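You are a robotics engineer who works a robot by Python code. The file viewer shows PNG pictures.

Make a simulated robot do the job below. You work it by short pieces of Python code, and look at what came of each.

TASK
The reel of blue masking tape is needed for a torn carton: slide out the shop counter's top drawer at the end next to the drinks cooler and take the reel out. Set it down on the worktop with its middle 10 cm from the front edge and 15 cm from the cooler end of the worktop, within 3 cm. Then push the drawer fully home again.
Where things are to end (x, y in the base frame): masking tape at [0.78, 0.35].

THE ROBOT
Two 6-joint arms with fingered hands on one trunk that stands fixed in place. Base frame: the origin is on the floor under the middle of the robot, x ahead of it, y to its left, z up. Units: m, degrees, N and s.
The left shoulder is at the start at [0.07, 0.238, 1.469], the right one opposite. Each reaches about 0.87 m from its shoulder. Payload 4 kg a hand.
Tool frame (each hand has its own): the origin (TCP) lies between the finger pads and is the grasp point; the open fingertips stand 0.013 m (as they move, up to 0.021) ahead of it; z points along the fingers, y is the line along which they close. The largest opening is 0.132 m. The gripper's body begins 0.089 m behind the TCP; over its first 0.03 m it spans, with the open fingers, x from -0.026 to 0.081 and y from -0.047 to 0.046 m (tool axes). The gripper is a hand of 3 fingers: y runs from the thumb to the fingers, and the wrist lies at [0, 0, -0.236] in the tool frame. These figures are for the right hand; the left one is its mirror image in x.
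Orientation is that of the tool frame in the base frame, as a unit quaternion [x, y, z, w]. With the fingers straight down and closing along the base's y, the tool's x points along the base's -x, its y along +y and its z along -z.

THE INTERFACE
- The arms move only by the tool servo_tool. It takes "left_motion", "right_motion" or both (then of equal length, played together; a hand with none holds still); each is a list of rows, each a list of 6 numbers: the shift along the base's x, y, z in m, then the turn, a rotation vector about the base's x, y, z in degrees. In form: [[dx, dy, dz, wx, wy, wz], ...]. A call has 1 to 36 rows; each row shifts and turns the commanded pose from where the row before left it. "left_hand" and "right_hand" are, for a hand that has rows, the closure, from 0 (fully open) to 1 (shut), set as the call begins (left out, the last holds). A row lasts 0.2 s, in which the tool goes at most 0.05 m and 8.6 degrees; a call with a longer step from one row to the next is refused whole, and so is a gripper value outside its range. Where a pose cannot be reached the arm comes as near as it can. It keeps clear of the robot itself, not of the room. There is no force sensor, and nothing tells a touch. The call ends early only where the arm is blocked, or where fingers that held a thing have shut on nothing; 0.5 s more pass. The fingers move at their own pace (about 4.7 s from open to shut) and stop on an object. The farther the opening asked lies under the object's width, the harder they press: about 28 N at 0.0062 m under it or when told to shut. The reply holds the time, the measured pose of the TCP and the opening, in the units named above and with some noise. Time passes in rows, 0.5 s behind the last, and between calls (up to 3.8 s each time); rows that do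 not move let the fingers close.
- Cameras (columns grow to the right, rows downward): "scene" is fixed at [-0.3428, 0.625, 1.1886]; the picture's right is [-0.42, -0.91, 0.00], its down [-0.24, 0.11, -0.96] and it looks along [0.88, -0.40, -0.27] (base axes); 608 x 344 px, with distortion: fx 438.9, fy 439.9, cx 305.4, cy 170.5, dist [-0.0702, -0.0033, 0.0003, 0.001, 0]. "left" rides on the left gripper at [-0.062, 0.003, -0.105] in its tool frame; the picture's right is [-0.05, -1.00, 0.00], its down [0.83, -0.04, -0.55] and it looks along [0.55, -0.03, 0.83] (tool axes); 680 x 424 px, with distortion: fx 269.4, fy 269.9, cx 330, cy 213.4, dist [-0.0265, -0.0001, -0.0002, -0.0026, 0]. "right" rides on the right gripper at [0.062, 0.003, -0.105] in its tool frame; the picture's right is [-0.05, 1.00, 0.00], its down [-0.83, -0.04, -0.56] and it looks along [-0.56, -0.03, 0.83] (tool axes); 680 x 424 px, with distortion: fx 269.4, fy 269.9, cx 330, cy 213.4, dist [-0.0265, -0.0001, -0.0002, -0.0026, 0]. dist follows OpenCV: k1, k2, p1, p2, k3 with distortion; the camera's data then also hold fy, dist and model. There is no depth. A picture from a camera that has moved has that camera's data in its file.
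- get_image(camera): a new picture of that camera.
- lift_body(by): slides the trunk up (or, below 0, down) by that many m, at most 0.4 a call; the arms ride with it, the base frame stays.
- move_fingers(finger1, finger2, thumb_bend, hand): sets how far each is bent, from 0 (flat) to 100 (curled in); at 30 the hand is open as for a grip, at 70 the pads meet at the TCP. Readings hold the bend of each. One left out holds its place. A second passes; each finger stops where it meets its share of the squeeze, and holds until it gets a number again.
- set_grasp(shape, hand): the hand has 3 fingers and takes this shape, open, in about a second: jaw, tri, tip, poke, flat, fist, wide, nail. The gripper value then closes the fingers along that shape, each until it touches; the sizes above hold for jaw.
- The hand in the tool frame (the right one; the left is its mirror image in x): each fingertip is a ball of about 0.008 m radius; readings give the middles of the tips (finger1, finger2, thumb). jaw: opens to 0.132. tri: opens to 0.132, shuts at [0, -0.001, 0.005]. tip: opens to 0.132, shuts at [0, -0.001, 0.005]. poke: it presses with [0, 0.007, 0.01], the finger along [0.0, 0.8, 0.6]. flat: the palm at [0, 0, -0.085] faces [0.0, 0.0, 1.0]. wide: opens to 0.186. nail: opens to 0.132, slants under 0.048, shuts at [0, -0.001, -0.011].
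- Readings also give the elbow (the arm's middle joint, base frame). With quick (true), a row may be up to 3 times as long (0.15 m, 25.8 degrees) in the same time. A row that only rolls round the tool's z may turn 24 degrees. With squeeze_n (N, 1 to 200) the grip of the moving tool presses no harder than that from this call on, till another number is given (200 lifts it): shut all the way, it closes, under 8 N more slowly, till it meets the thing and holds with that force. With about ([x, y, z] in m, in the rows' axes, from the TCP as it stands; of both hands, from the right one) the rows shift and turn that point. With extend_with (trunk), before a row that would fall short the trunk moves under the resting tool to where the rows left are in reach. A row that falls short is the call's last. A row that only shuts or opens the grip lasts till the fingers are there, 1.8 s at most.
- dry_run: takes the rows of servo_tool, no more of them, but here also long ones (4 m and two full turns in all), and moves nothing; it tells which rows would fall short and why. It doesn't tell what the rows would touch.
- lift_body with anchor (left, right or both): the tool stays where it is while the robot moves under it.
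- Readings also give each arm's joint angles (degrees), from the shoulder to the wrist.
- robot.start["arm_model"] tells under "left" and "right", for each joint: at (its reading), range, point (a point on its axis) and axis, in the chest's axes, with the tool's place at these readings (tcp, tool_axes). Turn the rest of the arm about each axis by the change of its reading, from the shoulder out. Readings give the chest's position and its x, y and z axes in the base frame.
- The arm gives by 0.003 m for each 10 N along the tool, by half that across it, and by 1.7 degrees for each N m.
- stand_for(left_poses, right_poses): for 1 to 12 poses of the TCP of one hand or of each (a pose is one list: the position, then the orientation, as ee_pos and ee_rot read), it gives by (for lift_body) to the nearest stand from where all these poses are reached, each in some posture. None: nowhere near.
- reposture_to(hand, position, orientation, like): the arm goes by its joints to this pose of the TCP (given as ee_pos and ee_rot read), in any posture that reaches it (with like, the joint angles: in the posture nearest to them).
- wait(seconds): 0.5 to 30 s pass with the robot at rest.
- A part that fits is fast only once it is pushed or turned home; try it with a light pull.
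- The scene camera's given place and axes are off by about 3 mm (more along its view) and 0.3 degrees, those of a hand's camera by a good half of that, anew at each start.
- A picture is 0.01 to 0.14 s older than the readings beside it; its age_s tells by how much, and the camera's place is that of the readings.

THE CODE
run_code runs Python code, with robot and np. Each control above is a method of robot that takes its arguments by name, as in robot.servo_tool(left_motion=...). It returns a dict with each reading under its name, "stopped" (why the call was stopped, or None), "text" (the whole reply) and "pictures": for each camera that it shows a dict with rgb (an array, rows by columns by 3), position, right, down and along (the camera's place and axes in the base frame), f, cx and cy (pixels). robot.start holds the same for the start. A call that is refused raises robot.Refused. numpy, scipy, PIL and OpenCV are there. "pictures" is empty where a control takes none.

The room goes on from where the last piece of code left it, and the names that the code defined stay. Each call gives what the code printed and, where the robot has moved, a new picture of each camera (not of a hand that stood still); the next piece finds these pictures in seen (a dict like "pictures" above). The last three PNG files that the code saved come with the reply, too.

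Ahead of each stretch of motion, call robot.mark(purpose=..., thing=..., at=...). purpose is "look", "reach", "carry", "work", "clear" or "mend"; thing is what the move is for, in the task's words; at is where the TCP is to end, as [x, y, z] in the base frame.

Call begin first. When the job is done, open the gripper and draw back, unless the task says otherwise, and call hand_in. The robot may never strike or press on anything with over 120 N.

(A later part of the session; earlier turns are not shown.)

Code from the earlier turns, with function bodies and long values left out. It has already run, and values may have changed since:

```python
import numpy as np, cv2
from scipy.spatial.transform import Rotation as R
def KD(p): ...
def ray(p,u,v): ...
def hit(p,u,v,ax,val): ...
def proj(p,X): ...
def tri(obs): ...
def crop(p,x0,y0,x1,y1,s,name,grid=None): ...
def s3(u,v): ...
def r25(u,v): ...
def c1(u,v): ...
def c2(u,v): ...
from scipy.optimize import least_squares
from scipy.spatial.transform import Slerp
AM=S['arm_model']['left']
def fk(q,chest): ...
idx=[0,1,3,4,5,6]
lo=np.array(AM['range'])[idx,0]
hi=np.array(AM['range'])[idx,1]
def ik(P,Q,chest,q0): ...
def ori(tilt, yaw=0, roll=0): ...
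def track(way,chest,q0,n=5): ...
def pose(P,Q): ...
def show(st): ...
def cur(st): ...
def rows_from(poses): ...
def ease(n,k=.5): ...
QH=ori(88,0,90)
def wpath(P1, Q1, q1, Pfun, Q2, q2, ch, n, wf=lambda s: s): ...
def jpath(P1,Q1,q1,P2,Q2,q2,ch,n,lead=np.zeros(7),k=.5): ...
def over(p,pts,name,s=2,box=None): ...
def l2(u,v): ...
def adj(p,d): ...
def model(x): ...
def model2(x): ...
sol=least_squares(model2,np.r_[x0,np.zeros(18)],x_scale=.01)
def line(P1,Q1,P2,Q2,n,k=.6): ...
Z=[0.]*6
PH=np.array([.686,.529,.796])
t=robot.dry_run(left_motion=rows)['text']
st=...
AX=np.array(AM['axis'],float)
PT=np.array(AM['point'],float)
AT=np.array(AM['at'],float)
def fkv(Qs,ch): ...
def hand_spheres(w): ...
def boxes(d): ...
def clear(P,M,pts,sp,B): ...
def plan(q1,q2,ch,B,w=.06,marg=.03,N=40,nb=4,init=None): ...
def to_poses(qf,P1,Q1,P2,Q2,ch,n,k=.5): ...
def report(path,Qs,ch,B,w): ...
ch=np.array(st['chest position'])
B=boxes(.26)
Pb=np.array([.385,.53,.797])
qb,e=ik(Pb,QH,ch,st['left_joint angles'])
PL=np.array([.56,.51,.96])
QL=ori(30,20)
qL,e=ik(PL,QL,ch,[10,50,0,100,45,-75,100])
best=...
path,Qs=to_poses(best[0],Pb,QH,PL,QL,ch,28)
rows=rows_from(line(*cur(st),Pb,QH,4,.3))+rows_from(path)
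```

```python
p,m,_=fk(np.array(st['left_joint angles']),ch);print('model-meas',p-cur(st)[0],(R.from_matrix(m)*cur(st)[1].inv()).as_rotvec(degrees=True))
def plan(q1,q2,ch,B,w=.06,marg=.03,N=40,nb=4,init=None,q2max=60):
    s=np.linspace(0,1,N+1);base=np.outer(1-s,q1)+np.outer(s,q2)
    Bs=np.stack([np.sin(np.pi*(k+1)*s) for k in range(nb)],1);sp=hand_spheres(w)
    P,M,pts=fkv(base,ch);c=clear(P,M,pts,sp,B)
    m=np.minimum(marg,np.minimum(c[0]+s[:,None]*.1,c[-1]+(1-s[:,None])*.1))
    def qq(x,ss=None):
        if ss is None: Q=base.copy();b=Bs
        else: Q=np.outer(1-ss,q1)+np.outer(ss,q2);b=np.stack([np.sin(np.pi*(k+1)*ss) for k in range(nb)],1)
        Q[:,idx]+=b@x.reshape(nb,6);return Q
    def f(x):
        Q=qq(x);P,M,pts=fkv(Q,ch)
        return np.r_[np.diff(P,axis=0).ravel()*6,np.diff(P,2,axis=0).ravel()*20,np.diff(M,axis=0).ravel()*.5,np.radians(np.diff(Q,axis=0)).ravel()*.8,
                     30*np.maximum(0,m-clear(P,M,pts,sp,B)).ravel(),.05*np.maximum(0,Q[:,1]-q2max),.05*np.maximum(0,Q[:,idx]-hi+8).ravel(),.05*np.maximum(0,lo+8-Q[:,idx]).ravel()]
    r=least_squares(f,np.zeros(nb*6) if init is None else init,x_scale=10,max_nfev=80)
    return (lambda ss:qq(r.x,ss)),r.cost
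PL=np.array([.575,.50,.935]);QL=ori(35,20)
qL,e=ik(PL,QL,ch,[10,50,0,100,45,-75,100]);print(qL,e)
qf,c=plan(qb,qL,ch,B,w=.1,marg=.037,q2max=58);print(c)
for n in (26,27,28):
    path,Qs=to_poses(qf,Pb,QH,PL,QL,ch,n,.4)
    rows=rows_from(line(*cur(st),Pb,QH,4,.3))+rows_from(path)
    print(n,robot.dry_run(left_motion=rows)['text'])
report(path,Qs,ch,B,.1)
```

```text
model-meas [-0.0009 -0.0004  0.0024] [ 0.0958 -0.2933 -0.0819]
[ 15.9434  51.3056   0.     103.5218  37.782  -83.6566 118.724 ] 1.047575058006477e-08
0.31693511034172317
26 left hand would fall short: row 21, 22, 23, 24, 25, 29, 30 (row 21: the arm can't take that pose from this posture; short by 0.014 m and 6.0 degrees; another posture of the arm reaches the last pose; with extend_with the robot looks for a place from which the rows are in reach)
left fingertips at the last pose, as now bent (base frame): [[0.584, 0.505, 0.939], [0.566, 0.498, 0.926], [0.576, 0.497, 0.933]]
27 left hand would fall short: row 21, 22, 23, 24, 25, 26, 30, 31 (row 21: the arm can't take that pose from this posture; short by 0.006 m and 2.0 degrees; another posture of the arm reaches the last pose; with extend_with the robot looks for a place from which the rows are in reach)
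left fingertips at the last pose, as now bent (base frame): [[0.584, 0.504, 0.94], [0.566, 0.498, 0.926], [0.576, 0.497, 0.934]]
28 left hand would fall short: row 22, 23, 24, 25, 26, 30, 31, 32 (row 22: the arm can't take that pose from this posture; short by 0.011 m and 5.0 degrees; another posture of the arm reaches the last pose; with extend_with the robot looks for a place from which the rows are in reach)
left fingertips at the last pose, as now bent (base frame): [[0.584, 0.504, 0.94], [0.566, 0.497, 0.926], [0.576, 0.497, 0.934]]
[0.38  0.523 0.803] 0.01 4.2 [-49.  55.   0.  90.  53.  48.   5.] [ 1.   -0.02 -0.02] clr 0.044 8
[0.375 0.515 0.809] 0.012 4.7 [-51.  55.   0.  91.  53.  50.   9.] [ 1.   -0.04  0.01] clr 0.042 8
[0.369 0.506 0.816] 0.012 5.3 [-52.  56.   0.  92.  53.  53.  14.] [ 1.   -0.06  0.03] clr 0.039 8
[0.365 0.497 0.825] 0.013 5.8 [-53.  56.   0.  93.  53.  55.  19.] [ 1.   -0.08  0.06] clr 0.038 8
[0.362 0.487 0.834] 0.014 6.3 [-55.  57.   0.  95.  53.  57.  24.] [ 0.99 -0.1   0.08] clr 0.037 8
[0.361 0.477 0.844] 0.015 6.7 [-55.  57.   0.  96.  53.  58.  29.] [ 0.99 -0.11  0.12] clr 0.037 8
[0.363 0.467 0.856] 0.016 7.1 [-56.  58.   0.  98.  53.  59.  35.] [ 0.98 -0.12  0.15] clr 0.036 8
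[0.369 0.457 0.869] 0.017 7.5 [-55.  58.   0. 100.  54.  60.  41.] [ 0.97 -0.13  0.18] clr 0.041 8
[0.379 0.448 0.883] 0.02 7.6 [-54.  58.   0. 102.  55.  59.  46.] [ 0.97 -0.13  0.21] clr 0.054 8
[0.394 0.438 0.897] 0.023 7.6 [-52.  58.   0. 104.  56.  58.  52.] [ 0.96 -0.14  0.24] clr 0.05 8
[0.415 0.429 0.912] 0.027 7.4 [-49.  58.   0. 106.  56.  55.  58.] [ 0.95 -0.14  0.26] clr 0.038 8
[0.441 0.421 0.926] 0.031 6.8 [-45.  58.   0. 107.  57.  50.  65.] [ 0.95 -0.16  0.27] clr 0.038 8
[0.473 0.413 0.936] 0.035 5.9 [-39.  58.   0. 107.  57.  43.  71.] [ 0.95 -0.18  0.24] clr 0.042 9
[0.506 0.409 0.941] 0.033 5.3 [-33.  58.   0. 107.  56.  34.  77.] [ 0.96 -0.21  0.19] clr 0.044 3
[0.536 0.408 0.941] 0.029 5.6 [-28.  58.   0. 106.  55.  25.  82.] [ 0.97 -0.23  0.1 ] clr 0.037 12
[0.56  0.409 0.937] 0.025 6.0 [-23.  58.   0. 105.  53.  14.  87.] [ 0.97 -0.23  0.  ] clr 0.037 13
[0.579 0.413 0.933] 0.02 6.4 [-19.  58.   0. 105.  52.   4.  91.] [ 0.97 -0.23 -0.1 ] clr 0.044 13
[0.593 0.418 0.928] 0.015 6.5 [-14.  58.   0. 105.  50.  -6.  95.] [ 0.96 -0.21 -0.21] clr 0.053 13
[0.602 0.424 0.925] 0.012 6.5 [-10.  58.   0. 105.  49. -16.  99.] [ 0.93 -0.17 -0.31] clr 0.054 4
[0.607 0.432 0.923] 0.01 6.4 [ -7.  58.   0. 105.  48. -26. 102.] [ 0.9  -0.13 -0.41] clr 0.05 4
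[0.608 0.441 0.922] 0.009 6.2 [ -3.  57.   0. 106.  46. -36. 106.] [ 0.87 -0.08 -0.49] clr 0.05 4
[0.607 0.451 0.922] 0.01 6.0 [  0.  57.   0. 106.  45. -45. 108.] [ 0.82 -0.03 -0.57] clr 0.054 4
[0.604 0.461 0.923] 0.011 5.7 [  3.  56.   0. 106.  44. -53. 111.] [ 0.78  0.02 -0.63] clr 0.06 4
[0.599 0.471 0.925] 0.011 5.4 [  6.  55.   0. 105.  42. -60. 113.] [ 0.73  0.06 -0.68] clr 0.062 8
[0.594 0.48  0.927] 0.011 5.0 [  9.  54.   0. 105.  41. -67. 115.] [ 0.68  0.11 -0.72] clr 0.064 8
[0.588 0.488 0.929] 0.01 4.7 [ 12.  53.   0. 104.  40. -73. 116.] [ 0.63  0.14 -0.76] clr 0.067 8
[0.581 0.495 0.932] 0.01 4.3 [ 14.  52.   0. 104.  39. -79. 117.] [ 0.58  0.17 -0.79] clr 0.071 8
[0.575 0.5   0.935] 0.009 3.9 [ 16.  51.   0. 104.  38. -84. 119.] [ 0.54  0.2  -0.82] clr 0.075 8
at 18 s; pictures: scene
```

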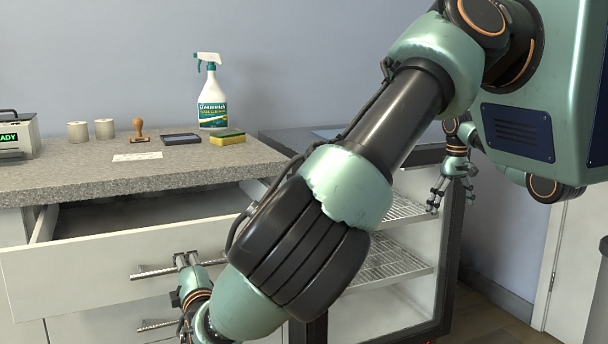

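```python
ss=np.linspace(0,1,201);Qa=qf(ss);s0=ss[np.argmin(np.abs(Qa[:,5]))];print(s0)
def bump(s): return np.where(s<s0,np.sin(np.pi/2*s/s0)**2,np.sin(np.pi/2*(1-s)/(1-s0))**2)
for d5 in (-40,-20,0,20):
  for d7 in (-40,-20,0,20):
    def g(s):
        Q=qf(s);Q[:,4]+=d5*bump(s);Q[:,6]+=d7*bump(s);return Q
    out=[]
    for n in (28,30,32):
        path,Qs=to_poses(g,Pb,QH,PL,QL,ch,n,.4)
        rows=rows_from(line(*cur(st),Pb,QH,4,.3))+rows_from(path)
        t=robot.dry_run(left_motion=rows)['text']
        out.append(t.split('\n')[0].replace('left hand would fall short: ','').split('(')[0])
    print(d5,d7,out)
```

```text
0.66
-40 -40 ['row 19, 20, 21, 22, 23, 24, 25, 26, 27, 28, 29, 30, 31, 32 ', 'row 20, 21, 22, 23, 24, 25, 26, 27, 28, 29, 30, 31, 32, 33, 34 ', 'row 21, 22, 23, 24, 25, 26, 27, 28, 29, 30, 31, 32, 33, 34, 35, 36 ']
-40 -20 ['row 20, 21, 22, 23, 24, 25, 26, 27, 28, 29, 30, 31, 32 ', 'row 21, 22, 23, 24, 25, 26, 27, 28, 29, 30, 31, 32, 33, 34 ', 'row 22, 23, 24, 25, 26, 30, 31, 32, 33 ']
-40 0 ['row 21, 22, 23, 24, 25, 28, 29, 32 ', 'row 22, 23, 24, 25, 26, 27, 28, 29, 30 ', 'row 23, 24, 25, 26, 27, 28, 29, 30 ']
-40 20 ['row 22, 23, 24, 25, 26, 27, 28, 29, 30, 31 ', 'row 23, 24, 25, 26, 27, 28, 29, 34 ', 'row 24, 25, 26, 27, 28, 29, 30, 31, 32, 36 ']
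-20 -40 ['row 19, 20, 21, 22, 23, 24, 25, 26, 27, 28, 29, 30, 31, 32 ', 'row 20, 21, 22, 23, 24, 27, 28, 29, 30, 31 ', 'row 21, 22, 23, 24, 25, 26, 27, 30, 31, 32 ']
-20 -20 ['row 20, 21, 22, 23, 24, 25, 26 ', 'every row is in reach', 'row 23, 24, 25, 26, 27, 28, 29, 33 ']
-20 0 ['row 21, 22, 23, 24, 25, 26, 27, 31, 32 ', 'row 23, 24, 25, 26, 27, 28, 33, 34 ', 'row 24, 25, 26, 27, 28, 29, 30, 35, 36 ']
-20 20 ['row 22, 23, 24, 25, 26, 27, 28, 31, 32 ', 'row 24, 25, 26, 27, 28, 29, 30, 34 ', 'row 25, 26, 27, 28, 29, 30, 31, 35, 36 ']
0 -40 ['row 20, 21, 22, 23, 24, 25, 28, 29, 30 ', 'row 21, 22, 23, 24, 25, 26, 29, 30 ', 'row 22, 23, 24, 25, 26, 27, 36 ']
0 -20 ['row 21, 22, 23, 24, 25, 26, 31, 32 ', 'row 22, 23, 24, 25, 26, 27, 28, 30, 32, 33, 34 ', 'row 23, 24, 25, 26, 27, 28, 31, 35, 36 ']
0 0 ['row 22, 23, 24, 25, 26, 30, 31, 32 ', 'row 23, 24, 25, 26, 27, 29, 31, 32, 33, 34 ', 'row 25, 26, 27, 28, 29, 30, 34, 35, 36 ']
0 20 ['row 23, 24, 25, 26, 27, 28, 31, 32 ', 'row 24, 25, 26, 27, 28, 29, 32, 33, 34 ', 'row 25, 26, 27, 28, 29, 30, 33, 34, 35, 36 ']
20 -40 ['every row is in reach', 'every row is in reach', 'row 23, 24, 25, 26, 27, 28, 31, 33 ']
20 -20 ['every row is in reach', 'every row is in reach', 'every row is in reach']
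20 0 ['every row is in reach', 'every row is in reach', 'row 25, 26, 27, 28, 29, 33, 34, 35, 36 ']
20 20 ['row 23, 24, 25, 26, 27, 28, 29, 30, 31, 32 ', 'row 24, 25, 26, 27, 28, 29, 30, 31, 32, 33, 34 ', 'row 25, 26, 27, 28, 29, 30, 33, 34, 35, 36 ']
at 18 s; pictures: scene
```

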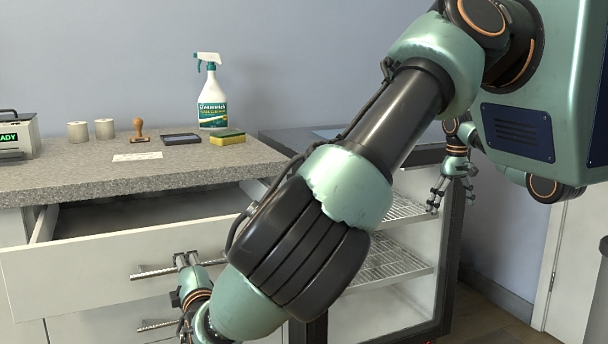

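```python
def g(s):
    Q=qf(s);Q[:,4]+=20*bump(s);Q[:,6]+=-20*bump(s);return Q
path,Qs=to_poses(g,Pb,QH,PL,QL,ch,28,.4)
report(path,Qs,ch,B,.132)
```

```text
[0.38  0.523 0.803] 0.01 4.2 [-49.  55.   0.  90.  54.  48.   5.] [ 1.   -0.02 -0.02] clr 0.058 8
[0.374 0.515 0.809] 0.011 4.7 [-51.  55.   0.  91.  53.  50.   9.] [ 1.   -0.04  0.01] clr 0.054 8
[0.369 0.508 0.817] 0.012 5.3 [-52.  56.   0.  92.  54.  53.  14.] [ 1.   -0.05  0.03] clr 0.05 8
[0.365 0.5   0.826] 0.013 5.8 [-54.  56.   0.  93.  54.  55.  18.] [ 1.   -0.06  0.06] clr 0.044 8
[0.362 0.492 0.836] 0.013 6.4 [-55.  57.   0.  95.  55.  57.  23.] [ 0.99 -0.07  0.09] clr 0.039 8
[0.362 0.484 0.847] 0.013 6.9 [-56.  57.   0.  97.  56.  58.  28.] [ 0.99 -0.07  0.12] clr 0.034 8
[0.366 0.478 0.859] 0.015 7.4 [-56.  58.   0.  99.  58.  59.  33.] [ 0.99 -0.06  0.16] clr 0.028 8
[0.375 0.473 0.873] 0.017 7.7 [-55.  58.   0. 101.  60.  60.  38.] [ 0.98 -0.05  0.19] clr 0.028 8
[0.39  0.468 0.886] 0.021 7.8 [-53.  58.   0. 103.  63.  59.  42.] [ 0.98 -0.02  0.21] clr 0.042 8
[0.411 0.464 0.9  ] 0.025 7.7 [-50.  58.   0. 105.  66.  56.  47.] [ 0.97 -0.    0.23] clr 0.026 8
[0.438 0.461 0.913] 0.03 7.2 [-46.  58.   0. 107.  69.  52.  51.] [0.97 0.01 0.23] clr 0.014 8
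[0.47  0.456 0.924] 0.034 6.2 [-41.  58.   0. 107.  71.  45.  55.] [0.98 0.   0.21] clr 0.023 9
[0.502 0.45  0.931] 0.034 5.5 [-35.  58.   0. 107.  73.  37.  59.] [ 0.99 -0.03  0.17] clr 0.031 10
[0.531 0.442 0.934] 0.03 5.6 [-30.  58.   0. 106.  73.  28.  62.] [ 0.99 -0.08  0.11] clr 0.033 13
[0.556 0.433 0.934] 0.026 6.1 [-25.  58.   0. 105.  73.  19.  66.] [ 0.99 -0.13  0.03] clr 0.033 13
[0.574 0.423 0.933] 0.021 6.4 [-20.  58.   0. 105.  72.   8.  70.] [ 0.98 -0.18 -0.07] clr 0.04 13
[0.587 0.413 0.93 ] 0.017 6.6 [-16.  58.   0. 105.  71.  -2.  74.] [ 0.96 -0.23 -0.17] clr 0.049 13
[0.595 0.405 0.927] 0.012 6.7 [-12.  58.   0. 105.  68. -12.  79.] [ 0.93 -0.26 -0.27] clr 0.054 4
[0.599 0.403 0.923] 0.006 6.6 [ -8.  58.   0. 105.  65. -23.  84.] [ 0.89 -0.26 -0.38] clr 0.046 4
[0.601 0.408 0.92 ] 0.006 6.5 [ -4.  58.   0. 106.  61. -32.  91.] [ 0.85 -0.23 -0.47] clr 0.044 4
[0.602 0.419 0.918] 0.011 6.4 [ -1.  57.   0. 106.  56. -41.  96.] [ 0.81 -0.17 -0.56] clr 0.047 4
[0.601 0.433 0.919] 0.014 6.2 [  2.  56.   0. 106.  52. -49. 102.] [ 0.78 -0.11 -0.62] clr 0.053 4
[0.599 0.448 0.92 ] 0.015 5.9 [  5.  55.   0. 105.  49. -56. 106.] [ 0.74 -0.04 -0.67] clr 0.061 4
[0.596 0.462 0.923] 0.015 5.6 [  7.  55.   0. 105.  45. -62. 110.] [ 0.71  0.03 -0.71] clr 0.066 8
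[0.592 0.475 0.926] 0.014 5.2 [ 10.  54.   0. 105.  43. -68. 113.] [ 0.67  0.08 -0.74] clr 0.065 8
[0.587 0.486 0.929] 0.012 4.8 [ 12.  53.   0. 104.  41. -74. 115.] [ 0.63  0.13 -0.77] clr 0.065 8
[0.581 0.494 0.932] 0.011 4.4 [ 14.  52.   0. 104.  39. -79. 117.] [ 0.58  0.17 -0.79] clr 0.067 8
[0.575 0.5   0.935] 0.009 3.9 [ 16.  51.   0. 104.  38. -84. 119.] [ 0.54  0.2  -0.82] clr 0.07 8
at 18 s; pictures: none, as the robot has not moved
```

```python
def g(s):
    Q=qf(s);Q[:,4]+=20*bump(s);Q[:,6]+=-20*bump(s);Q[:,0]+=1.3*np.sin(np.pi*s)**2;return Q
robot.mark(purpose='clear',thing="top drawer's handle",at=Pb.tolist())
st=robot.servo_tool(left_motion=[Z],left_hand=0.68)
show(st)
ok=False
for n in (28,27,29,30):
    path,Qs=to_poses(g,Pb,QH,PL,QL,ch,n,.4)
    rows=rows_from(line(*cur(st),Pb,QH,4,.3))+rows_from(path)
    t=robot.dry_run(left_motion=rows)['text'];print(n,t)
    if t.startswith('every') and max(np.linalg.norm(r[3:]) for r in rows)<8.6: ok=True;break
P_,M_,pts_=fkv(Qs,ch);cl=clear(P_,M_,pts_,hand_spheres(.08),B).min();print('clr',cl)
if ok and cl>.027 and st['left_grip_width']>.028:
    robot.mark(purpose='reach',thing="masking tape",at=PL.tolist())
    st=robot.servo_tool(left_motion=rows,left_hand=0.4)
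    show(st)
```

```text
stopped None
clock 18.9
left_ee_pos [0.4278, 0.5291, 0.7955]
left_ee_rot [0.509, 0.508, 0.493, 0.49]
left_grip_width 0.0423
left_bend [57.0, 58.0, 57.0]
left_fingertips [[-0.0114, 0.0286, 0.005], [0.0118, 0.0286, 0.0047], [0.0001, -0.0302, 0.0043]]
left_joint angles [-39.5, 51.8, 0.0, 86.4, 48.5, 40.0, 4.0]
left_elbow [-0.0349, 0.4886, 1.0288]
chest position [0.0021, 0.0005, 1.1981]
right_ee_pos [0.5442, -0.2363, 0.7611]
28 every row is in reach
left fingertips at the last pose, as now bent (base frame): [[0.576, 0.532, 0.937], [0.557, 0.525, 0.923], [0.586, 0.473, 0.931]]
clr 0.027037771612265792
stopped None
clock 25.7
left_ee_pos [0.5737, 0.4987, 0.9357]
left_ee_rot [-0.168, 0.939, 0.051, 0.295]
left_grip_width 0.0773
left_bend [46.0, 46.0, 47.0]
left_fingertips [[-0.0118, 0.0466, 0.0048], [0.0122, 0.0474, 0.0052], [-0.0004, -0.0475, 0.0044]]
left_joint angles [15.3, 52.6, 0.0, 104.5, 38.8, -83.5, 120.0]
left_elbow [0.1489, 0.4892, 1.019]
chest position [0.0036, 0.0013, 1.1974]
right_ee_pos [0.5444, -0.2363, 0.7611]
at 26 s; pictures: scene, left
```

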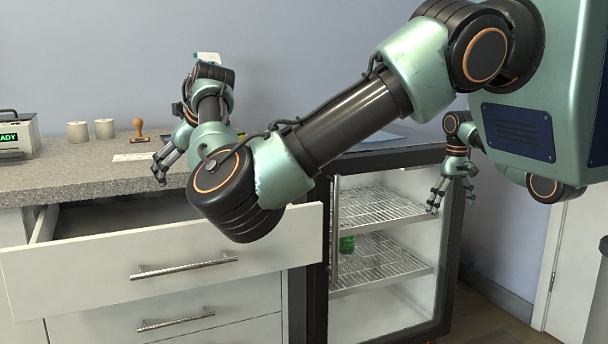

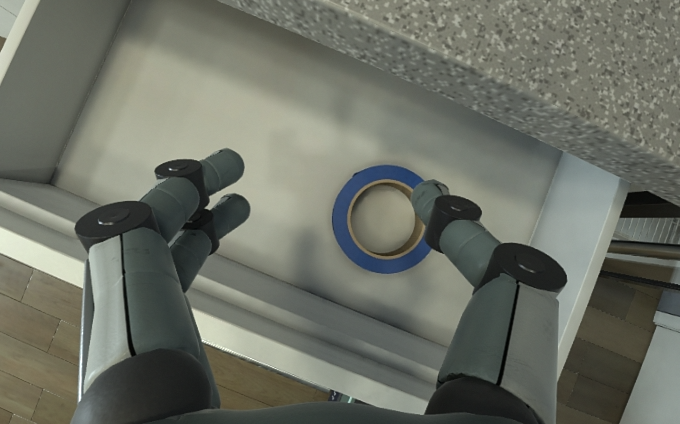

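```python
L2=robot.get_image(camera='left')['pictures']['left'];SC2=robot.get_image(camera='scene')['pictures']['scene']
print({k:v for k,v in L2.items() if k!='rgb'})
scA=adj(SC2,sol.x[12:18])
over(L2,[],'l2.png',2);over(L2,[],'l2c.png',7,(310,145,470,295))
im=SC2['rgb'].astype(float);p=dict(SC2);p['rgb']=(255*(im/255)**.6).astype(np.uint8);crop(p,0,160,340,330,5,'s2.png')
```

```text
{'position': array([0.5619, 0.4993, 1.0555]), 'right': array([ 0.3851, -0.9223,  0.0338]), 'down': array([-0.9224, -0.3858, -0.0175]), 'along': array([ 0.0292, -0.0244, -0.9993]), 'f': 269.4, 'cx': 330.0, 'cy': 213.4, 'fy': 269.9, 'dist': array([-0.0265, -0.0001, -0.0002, -0.0026,  0.    ]), 'model': 'radial', 'age_s': 0.027}
at 26 s; pictures: l2.png, l2c.png, s2.png
```

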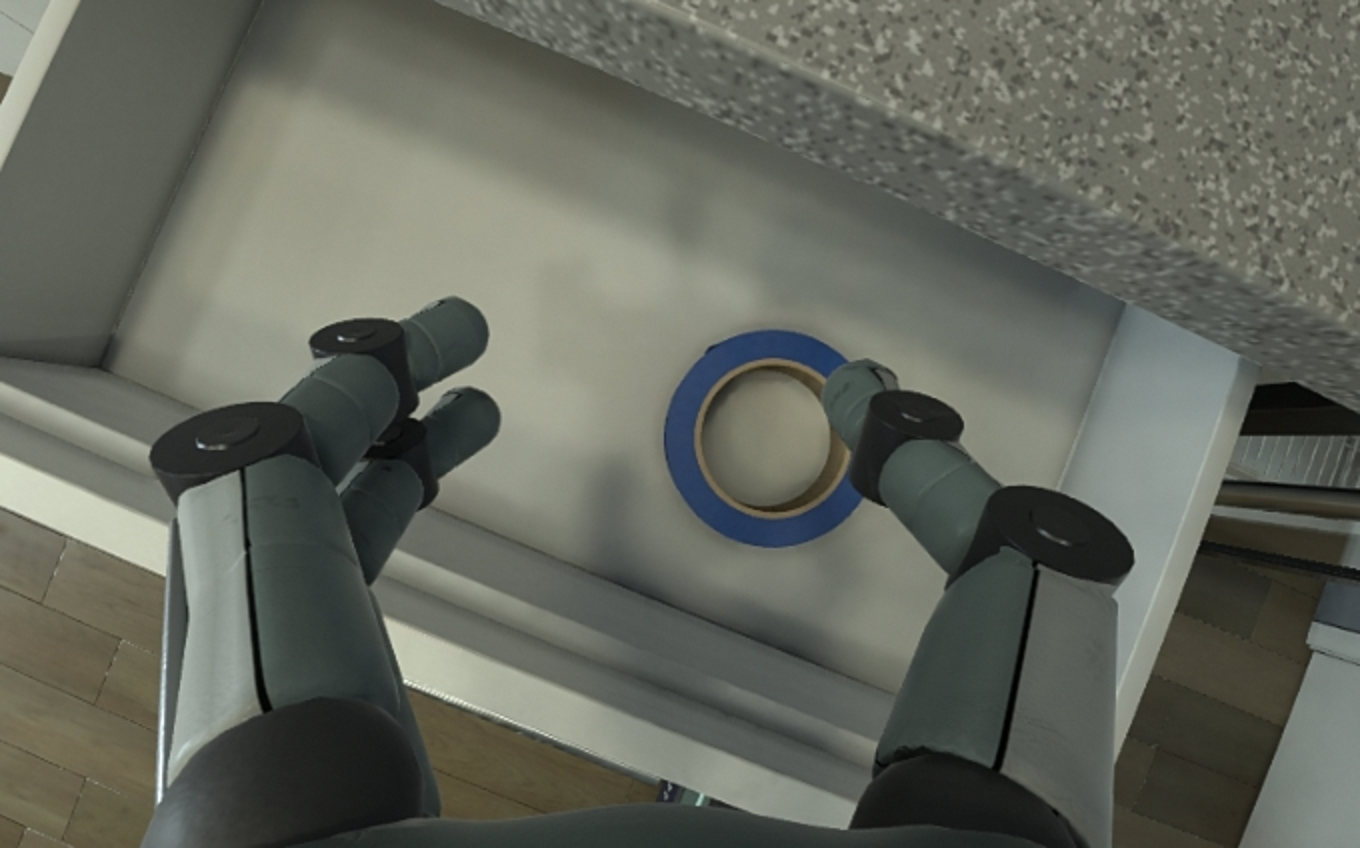

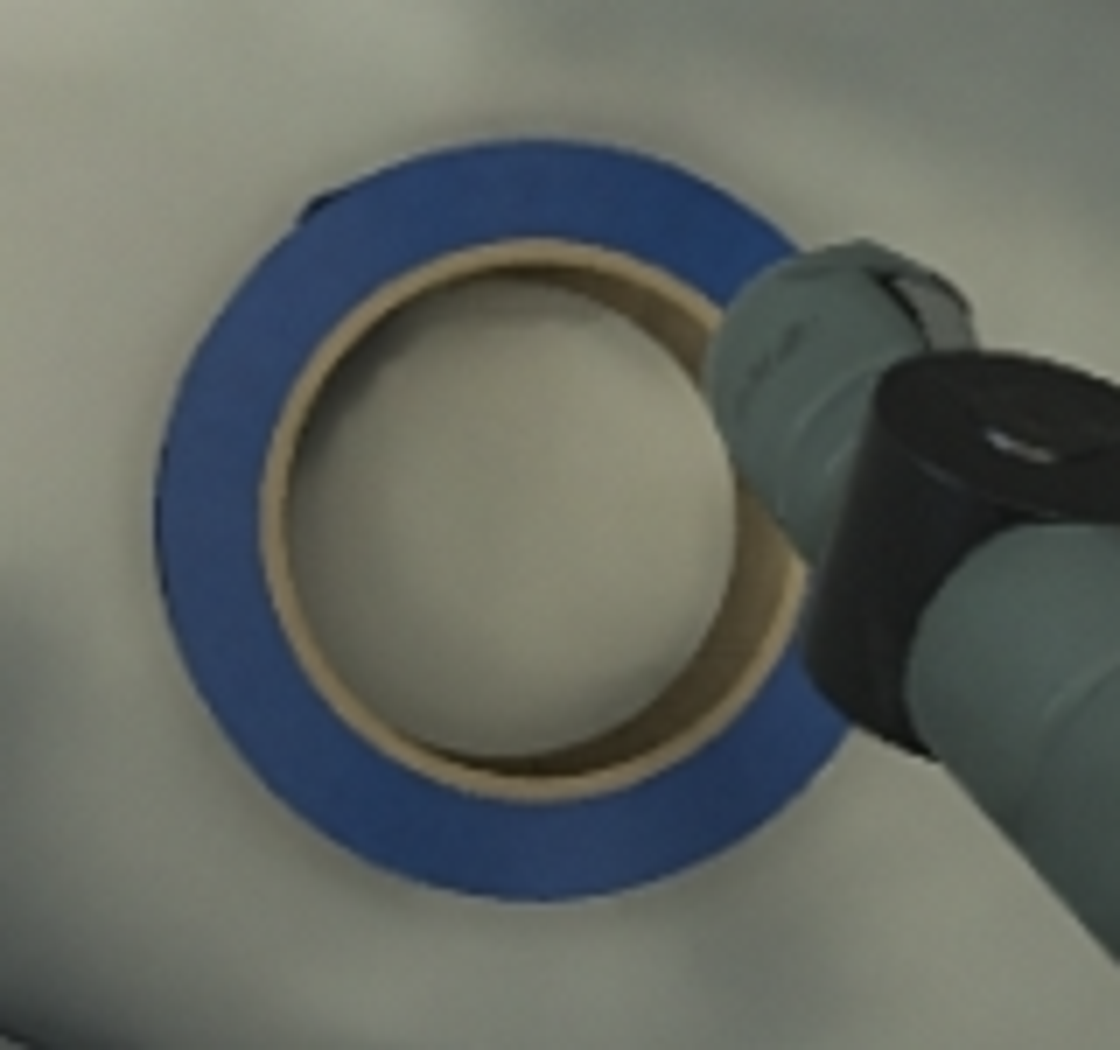

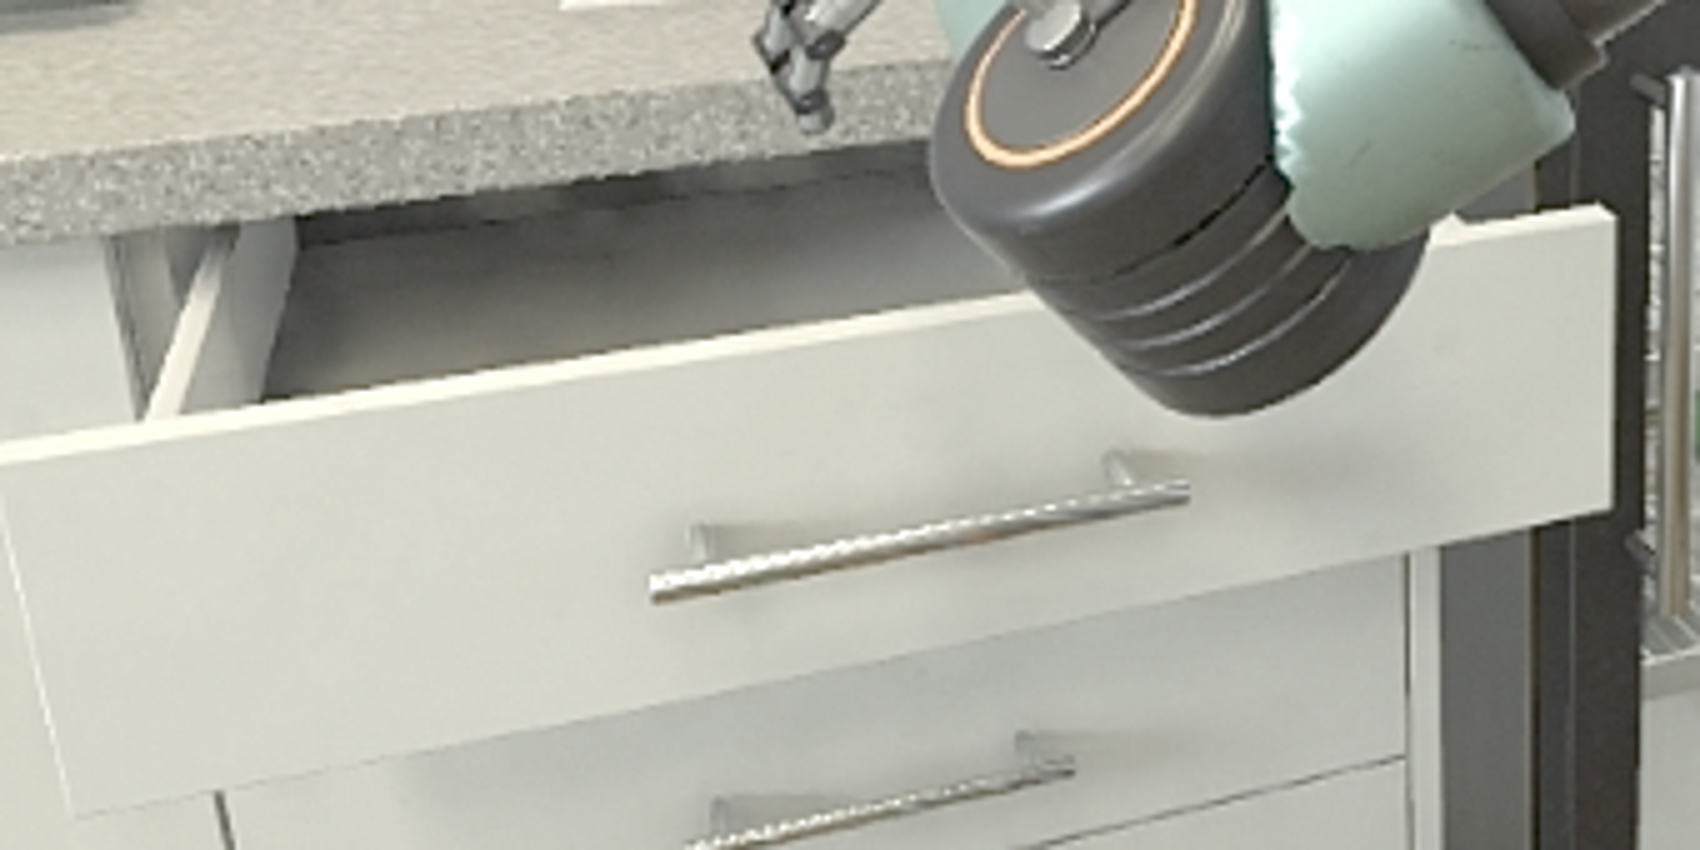

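```python
def s5(u,v,y0=160): return ((u+.5)/5-.5,y0+(v+.5)/5-.5)
def lc(u,v): return (310+(u+.5)/7-.5,145+(v+.5)/7-.5)
for z in (.735,.745,.755,.765):
    print(z,'left floor edge: hand',hit(L2,*l2(102,368),2,z)[:2],hit(L2,*l2(255,12),2,z)[:2],'scene',hit(scA,*s5(262,395),2,z)[:2],hit(scA,*s5(298,250),2,z)[:2])
    print('   right floor edge: hand',hit(L2,*l2(1126,304),2,z)[:2],hit(L2,*l2(1060,482),2,z)[:2],'scene',hit(scA,*s5(1195,284,130),2,z)[:2],hit(scA,*s5(1262,345,130),2,z)[:2])
print('face top',hit(L2,*l2(0,412),2,.865),hit(L2,*l2(0,505),2,.865),hit(L2,*l2(850,800),2,.865),hit(scA,*s5(1614,218),0,.459),hit(scA,*s5(0,463),0,.459))
print('side top R',hit(L2,*l2(1240,357),2,.84),hit(L2,*l2(1258,370),2,.84),'inner front top',hit(L2,*l2(398,550),2,.84),hit(L2,*l2(385,575),2,.84))
print('worktop edge',hit(L2,*l2(435,0),2,.869),hit(L2,*l2(1126,302),2,.869),hit(L2,*l2(660,0),2,.908),hit(L2,*l2(1358,325),2,.908))
def circ(pts):
    pts=np.array(pts)[:,:2];A=np.c_[2*pts,np.ones(len(pts))];s=np.linalg.lstsq(A,(pts**2).sum(1),rcond=None)[0];r=np.sqrt(s[2]+s[0]**2+s[1]**2)
    return s[:2],round(r,4),round(float(np.std(np.linalg.norm(pts-s[:2],axis=1))),4)
outer=[(540,139),(400,166),(230,302),(161,520),(215,725),(350,853),(540,902),(700,867),(840,742),(790,240),(680,168)]
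itop=[(540,266),(400,308),(289,520),(350,685),(540,777),(700,720),(780,600),(690,320)]
ibot=[(520,280),(620,313),(700,392),(735,520),(700,640),(620,724),(500,757)]
for z in (.765,.775,.785,.795): print(z,'outer',circ([hit(L2,*lc(*u),2,z) for u in outer]),'inner',circ([hit(L2,*lc(*u),2,z) for u in itop]))
for z in (.74,.75,.76,.77): print(z,'inner bottom',circ([hit(L2,*lc(*u),2,z) for u in ibot]))
```

```text
0.735 left floor edge: hand [0.4765 0.8084] [0.7084 0.8137] scene [0.8054 0.8002] [1.026  0.8011]
   right floor edge: hand [0.7573 0.2486] [0.636  0.2485] scene [1.0328 0.2521] [0.8963 0.248 ]
0.745 left floor edge: hand [0.4792 0.7987] [0.7038 0.8039] scene [0.7801 0.7964] [0.9958 0.7973]
   right floor edge: hand [0.7512 0.2564] [0.6337 0.2564] scene [1.0024 0.2603] [0.8689 0.2564]
0.755 left floor edge: hand [0.4818 0.7891] [0.6992 0.7941] scene [0.7547 0.7926] [0.9656 0.7935]
   right floor edge: hand [0.7451 0.2642] [0.6314 0.2642] scene [0.9721 0.2686] [0.8416 0.2648]
0.765 left floor edge: hand [0.4845 0.7795] [0.6946 0.7842] scene [0.7294 0.7888] [0.9354 0.7896]
   right floor edge: hand [0.739 0.272] [0.6291 0.272 ] scene [0.9417 0.2769] [0.8142 0.2731]
face top [0.4829 0.7107 0.865 ] [0.453  0.6976 0.865 ] [0.4702 0.3796 0.865 ] [0.459  0.2232 0.8621] [0.459  0.8327 0.8606]
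side top R [0.6938 0.2727 0.84  ] [0.692  0.2624 0.84  ] inner front top [0.4837 0.5708 0.84  ] [0.4727 0.5717 0.84  ]
worktop edge [0.6758 0.6259 0.869 ] [0.6763 0.3537 0.869 ] [0.6775 0.542  0.908 ] [0.6779 0.3096 0.908 ]
0.765 outer (array([0.5888, 0.4328]), np.float64(0.0593), 0.0002) inner (array([0.5887, 0.4325]), np.float64(0.0396), 0.0002)
0.775 outer (array([0.5878, 0.4351]), np.float64(0.0573), 0.0002) inner (array([0.5878, 0.4348]), np.float64(0.0382), 0.0002)
0.785 outer (array([0.5869, 0.4374]), np.float64(0.0552), 0.0002) inner (array([0.5869, 0.4371]), np.float64(0.0369), 0.0002)
0.795 outer (array([0.586 , 0.4397]), np.float64(0.0532), 0.0002) inner (array([0.586 , 0.4394]), np.float64(0.0355), 0.0002)
0.74 inner bottom (array([0.5889, 0.4336]), np.float64(0.0403), 0.0001)
0.75 inner bottom (array([0.588 , 0.4357]), np.float64(0.039), 0.0001)
0.76 inner bottom (array([0.5872, 0.4378]), np.float64(0.0377), 0.0001)
0.77 inner bottom (array([0.5863, 0.4398]), np.float64(0.0365), 0.0001)
at 26 s; pictures: none, as the robot has not moved
```

```python
ch=np.array(st['chest position'])
for tilt in (21,22,23,24,25,26):
    Q=ori(tilt,9);Pp=np.array([.778,.35,.925])
    q,e=ik(Pp,Q,ch,[55,12,0,45,12,-65,90]);qh,eh=ik(Pp+[0,0,.03],Q,ch,[55,12,0,45,12,-65,90])
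    rows=rows_from(line(*cur(st),Pp+[0,0,.03],Q,10))+[[0,0,-.015,0,0,0]]*2
    print(tilt,q.round(0),round(e,4),qh.round(0),robot.dry_run(left_motion=rows)['text'])
```

```text
21 [ 73.   9.   0.  25.   3. -77.  91.] 0.0 [ 74.   9.   0.  27.   2. -81.  91.] every row is in reach
left fingertips at the last pose, as now bent (base frame): [[0.784, 0.4, 0.924], [0.761, 0.397, 0.915], [0.787, 0.304, 0.92]]
22 [ 70.   9.   0.  29.   3. -78.  91.] 0.0 [ 72.   9.   0.  31.   3. -82.  91.] every row is in reach
left fingertips at the last pose, as now bent (base frame): [[0.784, 0.4, 0.924], [0.762, 0.397, 0.915], [0.787, 0.304, 0.92]]
23 [ 68.   9.   0.  33.   3. -79.  91.] 0.0 [ 70.   9.   0.  35.   3. -82.  91.] every row is in reach
left fingertips at the last pose, as now bent (base frame): [[0.784, 0.4, 0.924], [0.762, 0.397, 0.915], [0.787, 0.304, 0.92]]
24 [ 66.   9.   0.  36.   3. -79.  91.] 0.0 [ 68.  10.   0.  38.   3. -83.  91.] every row is in reach
left fingertips at the last pose, as now bent (base frame): [[0.784, 0.4, 0.924], [0.762, 0.397, 0.915], [0.787, 0.305, 0.92]]
25 [ 65.  10.   0.  39.   4. -79.  91.] 0.0 [ 67.  10.   0.  41.   3. -83.  91.] every row is in reach
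left fingertips at the last pose, as now bent (base frame): [[0.784, 0.4, 0.925], [0.762, 0.397, 0.914], [0.787, 0.305, 0.92]]
26 [ 63.  10.   0.  41.   4. -79.  92.] 0.0 [ 65.  10.   0.  43.   4. -83.  91.] every row is in reach
left fingertips at the last pose, as now bent (base frame): [[0.784, 0.4, 0.925], [0.762, 0.397, 0.914], [0.787, 0.305, 0.92]]
at 26 s; pictures: scene
```

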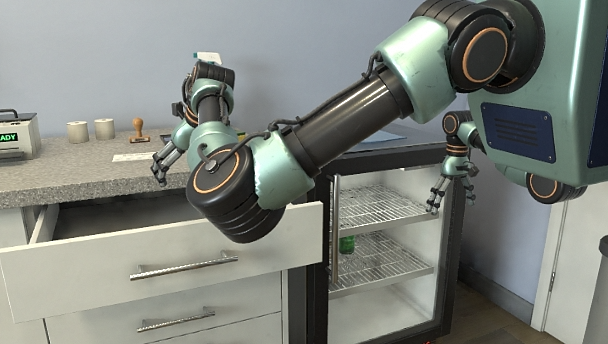

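```python
QG=ori(22,9);Ph=np.array([.585,.434,.805])
path=line(*cur(st),Ph,QG,11)
q=np.array(st['left_joint angles']);Qs=[]
for P,Q in path: q,e=ik(P,Q,ch,q);Qs.append(q)
P_,M_,pts_=fkv(np.array(Qs),ch);cl=clear(P_,M_,pts_,hand_spheres(.132),B);print(cl.min(1))
rows=rows_from(path);t=robot.dry_run(left_motion=rows)['text'];print(t)
if t.startswith('every') and cl.min()>.02:
    robot.mark(purpose='reach',thing='masking tape',at=[.586,.434,.768])
    st=robot.servo_tool(left_motion=rows,left_hand=0.0);show(st)
    L3=robot.get_image(camera='left')['pictures']['left'];over(L3,[],'l3.png',4,(130,70,540,350))
    print({k:v for k,v in L3.items() if k!='rgb'})
```

```text
[0.0713 0.0699 0.0687 0.0639 0.0586 0.0542 0.0496 0.0487 0.0485 0.0486
 0.046  0.044 ]
every row is in reach
left fingertips at the last pose, as now bent (base frame): [[0.59, 0.484, 0.804], [0.568, 0.481, 0.795], [0.593, 0.388, 0.8]]
stopped None
clock 28.4
left_ee_pos [0.5847, 0.4349, 0.8035]
left_ee_rot [-0.077, 0.978, 0.016, 0.192]
left_grip_width 0.1307
left_bend [30.0, 30.0, 31.0]
left_fingertips [[-0.0129, 0.0738, 0.0047], [0.0123, 0.074, 0.0065], [0.0011, -0.0745, 0.0039]]
left_joint angles [18.9, 31.1, 0.0, 89.6, 27.5, -86.5, 98.2]
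left_elbow [0.1832, 0.4023, 0.9471]
chest position [0.0037, 0.001, 1.1975]
right_ee_pos [0.5441, -0.2369, 0.7607]
{'position': array([0.6009, 0.4404, 0.9254]), 'right': array([ 0.2017, -0.9793,  0.0173]), 'down': array([-0.9605, -0.1943,  0.1997]), 'along': array([-0.1922, -0.0568, -0.9797]), 'f': 269.4, 'cx': 330.0, 'cy': 213.4, 'fy': 269.9, 'dist': array([-0.0265, -0.0001, -0.0002, -0.0026,  0.    ]), 'model': 'radial', 'age_s': 0.032}
at 28 s; pictures: scene, left, l3.png
```

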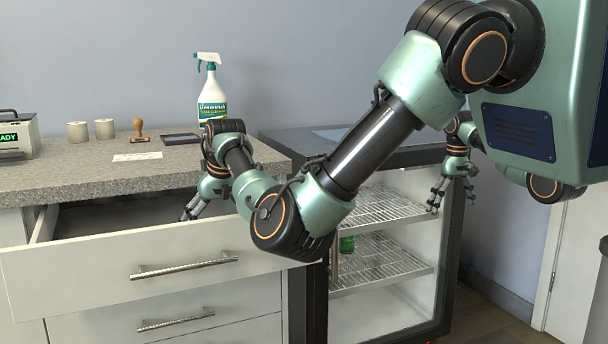

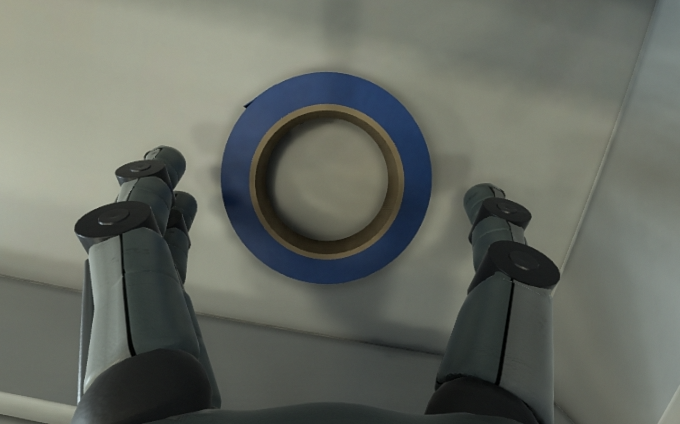

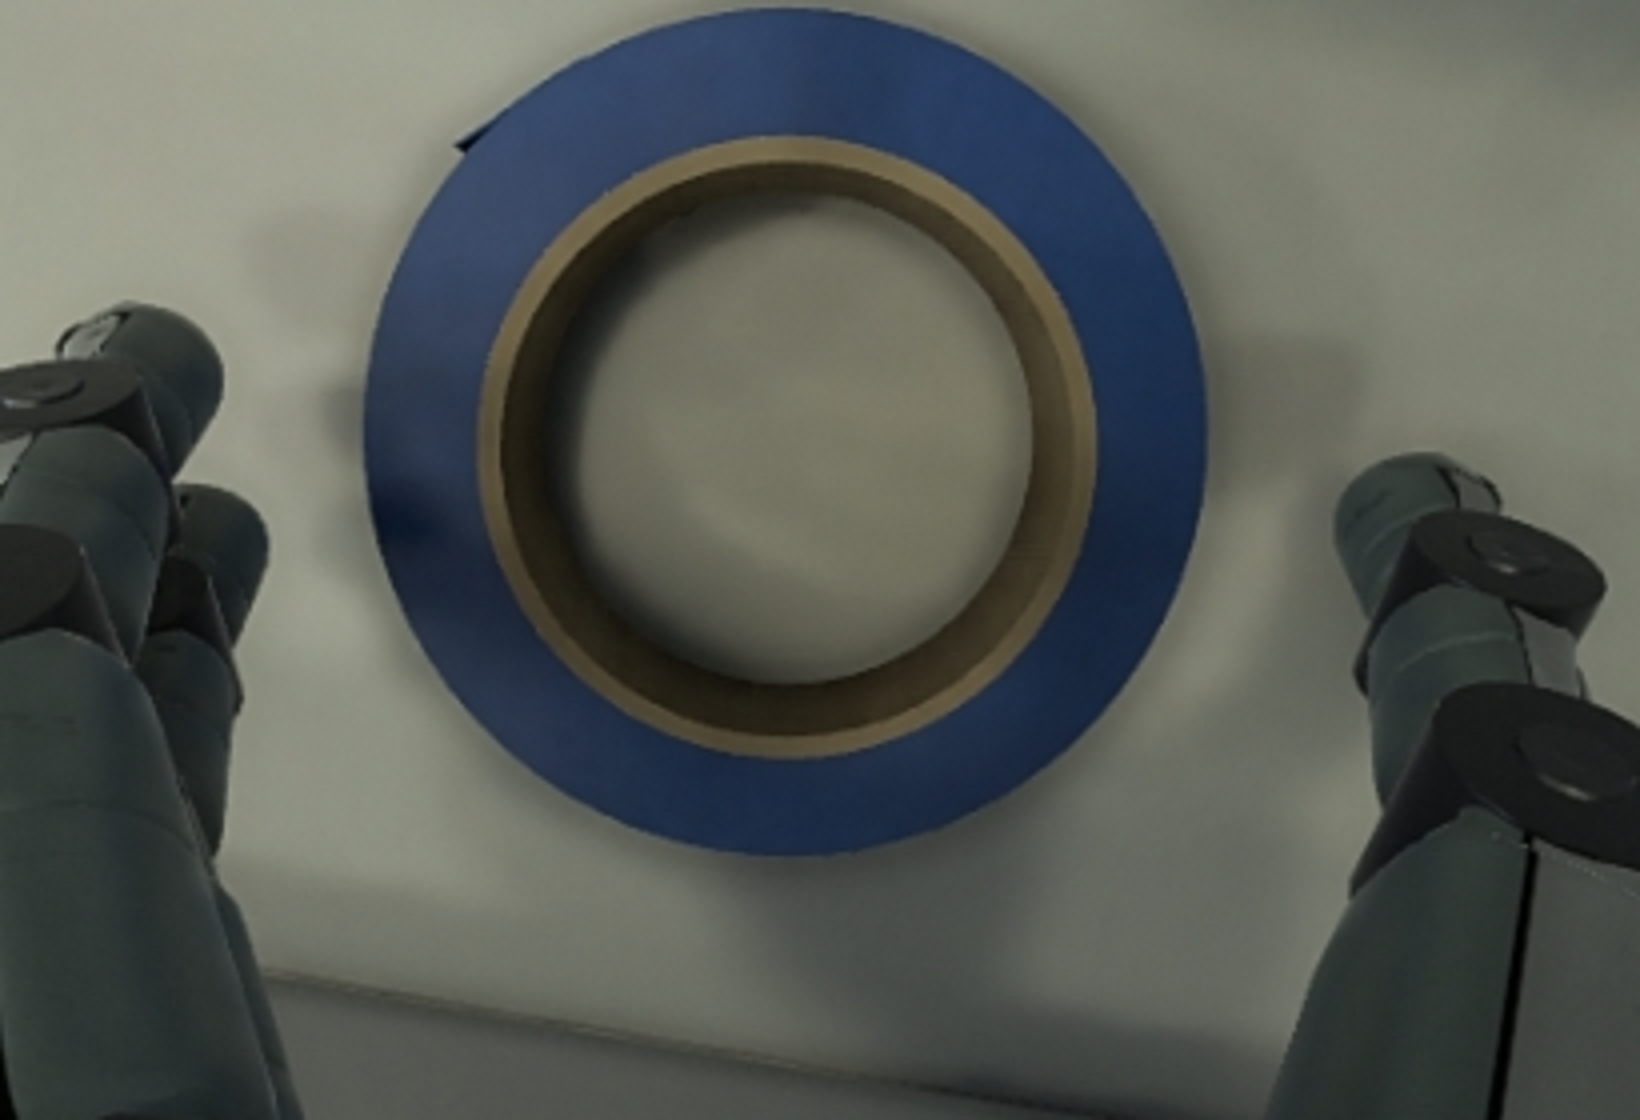

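```python
def l4(u,v): return (130+(u+.5)/4-.5,70+(v+.5)/4-.5)
o3=[(790,7),(364,430),(790,856),(1208,430),(1088,135),(1087,730),(490,730)]
it3=[(790,162),(500,445),(790,736),(1074,445)]
ib3=[(800,193),(1032,435),(790,684),(960,610),(960,265)]
for z in (.765,.77,.775,.78):
    print(z,'outer',circ([hit(L2,*lc(*u),2,z) for u in outer]),circ([hit(L3,*l4(*u),2,z) for u in o3]))
    print('    inner',circ([hit(L2,*lc(*u),2,z) for u in itop]),circ([hit(L3,*l4(*u),2,z) for u in it3]))
for z in (.74,.745,.75,.755): print(z,'inner bottom',circ([hit(L2,*lc(*u),2,z) for u in ibot]),circ([hit(L3,*l4(*u),2,z) for u in ib3]), 'right edge',hit(L2,*l2(1060,482),2,z)[:2],hit(L3,600,170,2,z)[:2])
cp=np.array([robot.get_image(camera='left')['pictures']['left']['position'] for i in range(6)]);print(cp)
```

```text
0.765 outer (array([0.5888, 0.4328]), np.float64(0.0593), 0.0002) (array([0.5858, 0.4361]), np.float64(0.0629), 0.0001)
    inner (array([0.5887, 0.4325]), np.float64(0.0396), 0.0002) (array([0.5856, 0.4363]), np.float64(0.0427), 0.0001)
0.77 outer (array([0.5883, 0.434 ]), np.float64(0.0583), 0.0002) (array([0.5863, 0.4362]), np.float64(0.0609), 0.0001)
    inner (array([0.5883, 0.4336]), np.float64(0.0389), 0.0002) (array([0.5861, 0.4365]), np.float64(0.0413), 0.0001)
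0.775 outer (array([0.5878, 0.4351]), np.float64(0.0573), 0.0002) (array([0.5867, 0.4364]), np.float64(0.0589), 0.0001)
    inner (array([0.5878, 0.4348]), np.float64(0.0382), 0.0002) (array([0.5866, 0.4366]), np.float64(0.04), 0.0001)
0.78 outer (array([0.5874, 0.4363]), np.float64(0.0562), 0.0002) (array([0.5872, 0.4365]), np.float64(0.057), 0.0001)
    inner (array([0.5874, 0.4359]), np.float64(0.0376), 0.0002) (array([0.587 , 0.4367]), np.float64(0.0387), 0.0001)
0.74 inner bottom (array([0.5889, 0.4336]), np.float64(0.0403), 0.0001) (array([0.5857, 0.4363]), np.float64(0.0419), 0.0001) right edge [0.6349 0.2525] [0.634  0.2458]
0.745 inner bottom (array([0.5885, 0.4346]), np.float64(0.0397), 0.0001) (array([0.5862, 0.4365]), np.float64(0.0408), 0.0001) right edge [0.6337 0.2564] [0.6331 0.251 ]
0.75 inner bottom (array([0.588 , 0.4357]), np.float64(0.039), 0.0001) (array([0.5866, 0.4366]), np.float64(0.0397), 0.0001) right edge [0.6325 0.2603] [0.6322 0.2563]
0.755 inner bottom (array([0.5876, 0.4367]), np.float64(0.0384), 0.0001) (array([0.587 , 0.4367]), np.float64(0.0385), 0.0001) right edge [0.6314 0.2642] [0.6313 0.2615]
[[0.6009 0.4404 0.9254]
 [0.6009 0.4404 0.9254]
 [0.6009 0.4404 0.9254]
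 [0.6009 0.4404 0.9254]
 [0.6009 0.4404 0.9254]
 [0.6009 0.4404 0.9254]]
at 28 s; pictures: none, as the robot has not moved
```

```python
def shift(d,n,k=.7): return [[float(v) for v in np.array(d)*s]+[0.,0.,0.] for s in np.diff(ease(n,k))]
robot.mark(purpose='reach',thing='masking tape',at=[.585,.437,.775])
st=robot.servo_tool(left_motion=shift([.001,.002,-.0295],5));show(st)
if st['stopped'] is None:
    st=robot.servo_tool(left_motion=[Z],left_hand=1.0,squeeze_n=20);show(st)
    G=st
    L4=robot.get_image(camera='left')['pictures']['left'];over(L4,[],'l4.png',2)
```

```text
stopped None
clock 29.8
left_ee_pos [0.5853, 0.4371, 0.7766]
left_ee_rot [-0.076, 0.978, 0.018, 0.191]
left_grip_width 0.1307
left_bend [30.0, 29.0, 31.0]
left_fingertips [[-0.0129, 0.0738, 0.0047], [0.0113, 0.0756, 0.0043], [0.0011, -0.0745, 0.0039]]
left_joint angles [17.7, 29.6, 0.0, 86.3, 26.1, -82.3, 96.8]
left_elbow [0.1833, 0.3959, 0.9402]
chest position [0.0037, 0.0002, 1.1972]
right_ee_pos [0.544, -0.2371, 0.7606]
stopped None
clock 33.1
left_ee_pos [0.5852, 0.4382, 0.7762]
left_ee_rot [-0.076, 0.978, 0.023, 0.191]
left_grip_width 0.1014
left_bend [39.0, 40.0, 39.0]
left_fingertips [[-0.0125, 0.0588, 0.0059], [0.0124, 0.0569, 0.0041], [-0.0002, -0.062, 0.0034]]
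left_joint angles [17.8, 29.5, 0.0, 86.3, 25.5, -82.6, 96.7]
left_elbow [0.185, 0.3962, 0.946]
chest position [0.0032, 0.0003, 1.1972]
right_ee_pos [0.5439, -0.2372, 0.7607]
at 33 s; pictures: scene, left, l4.png
```

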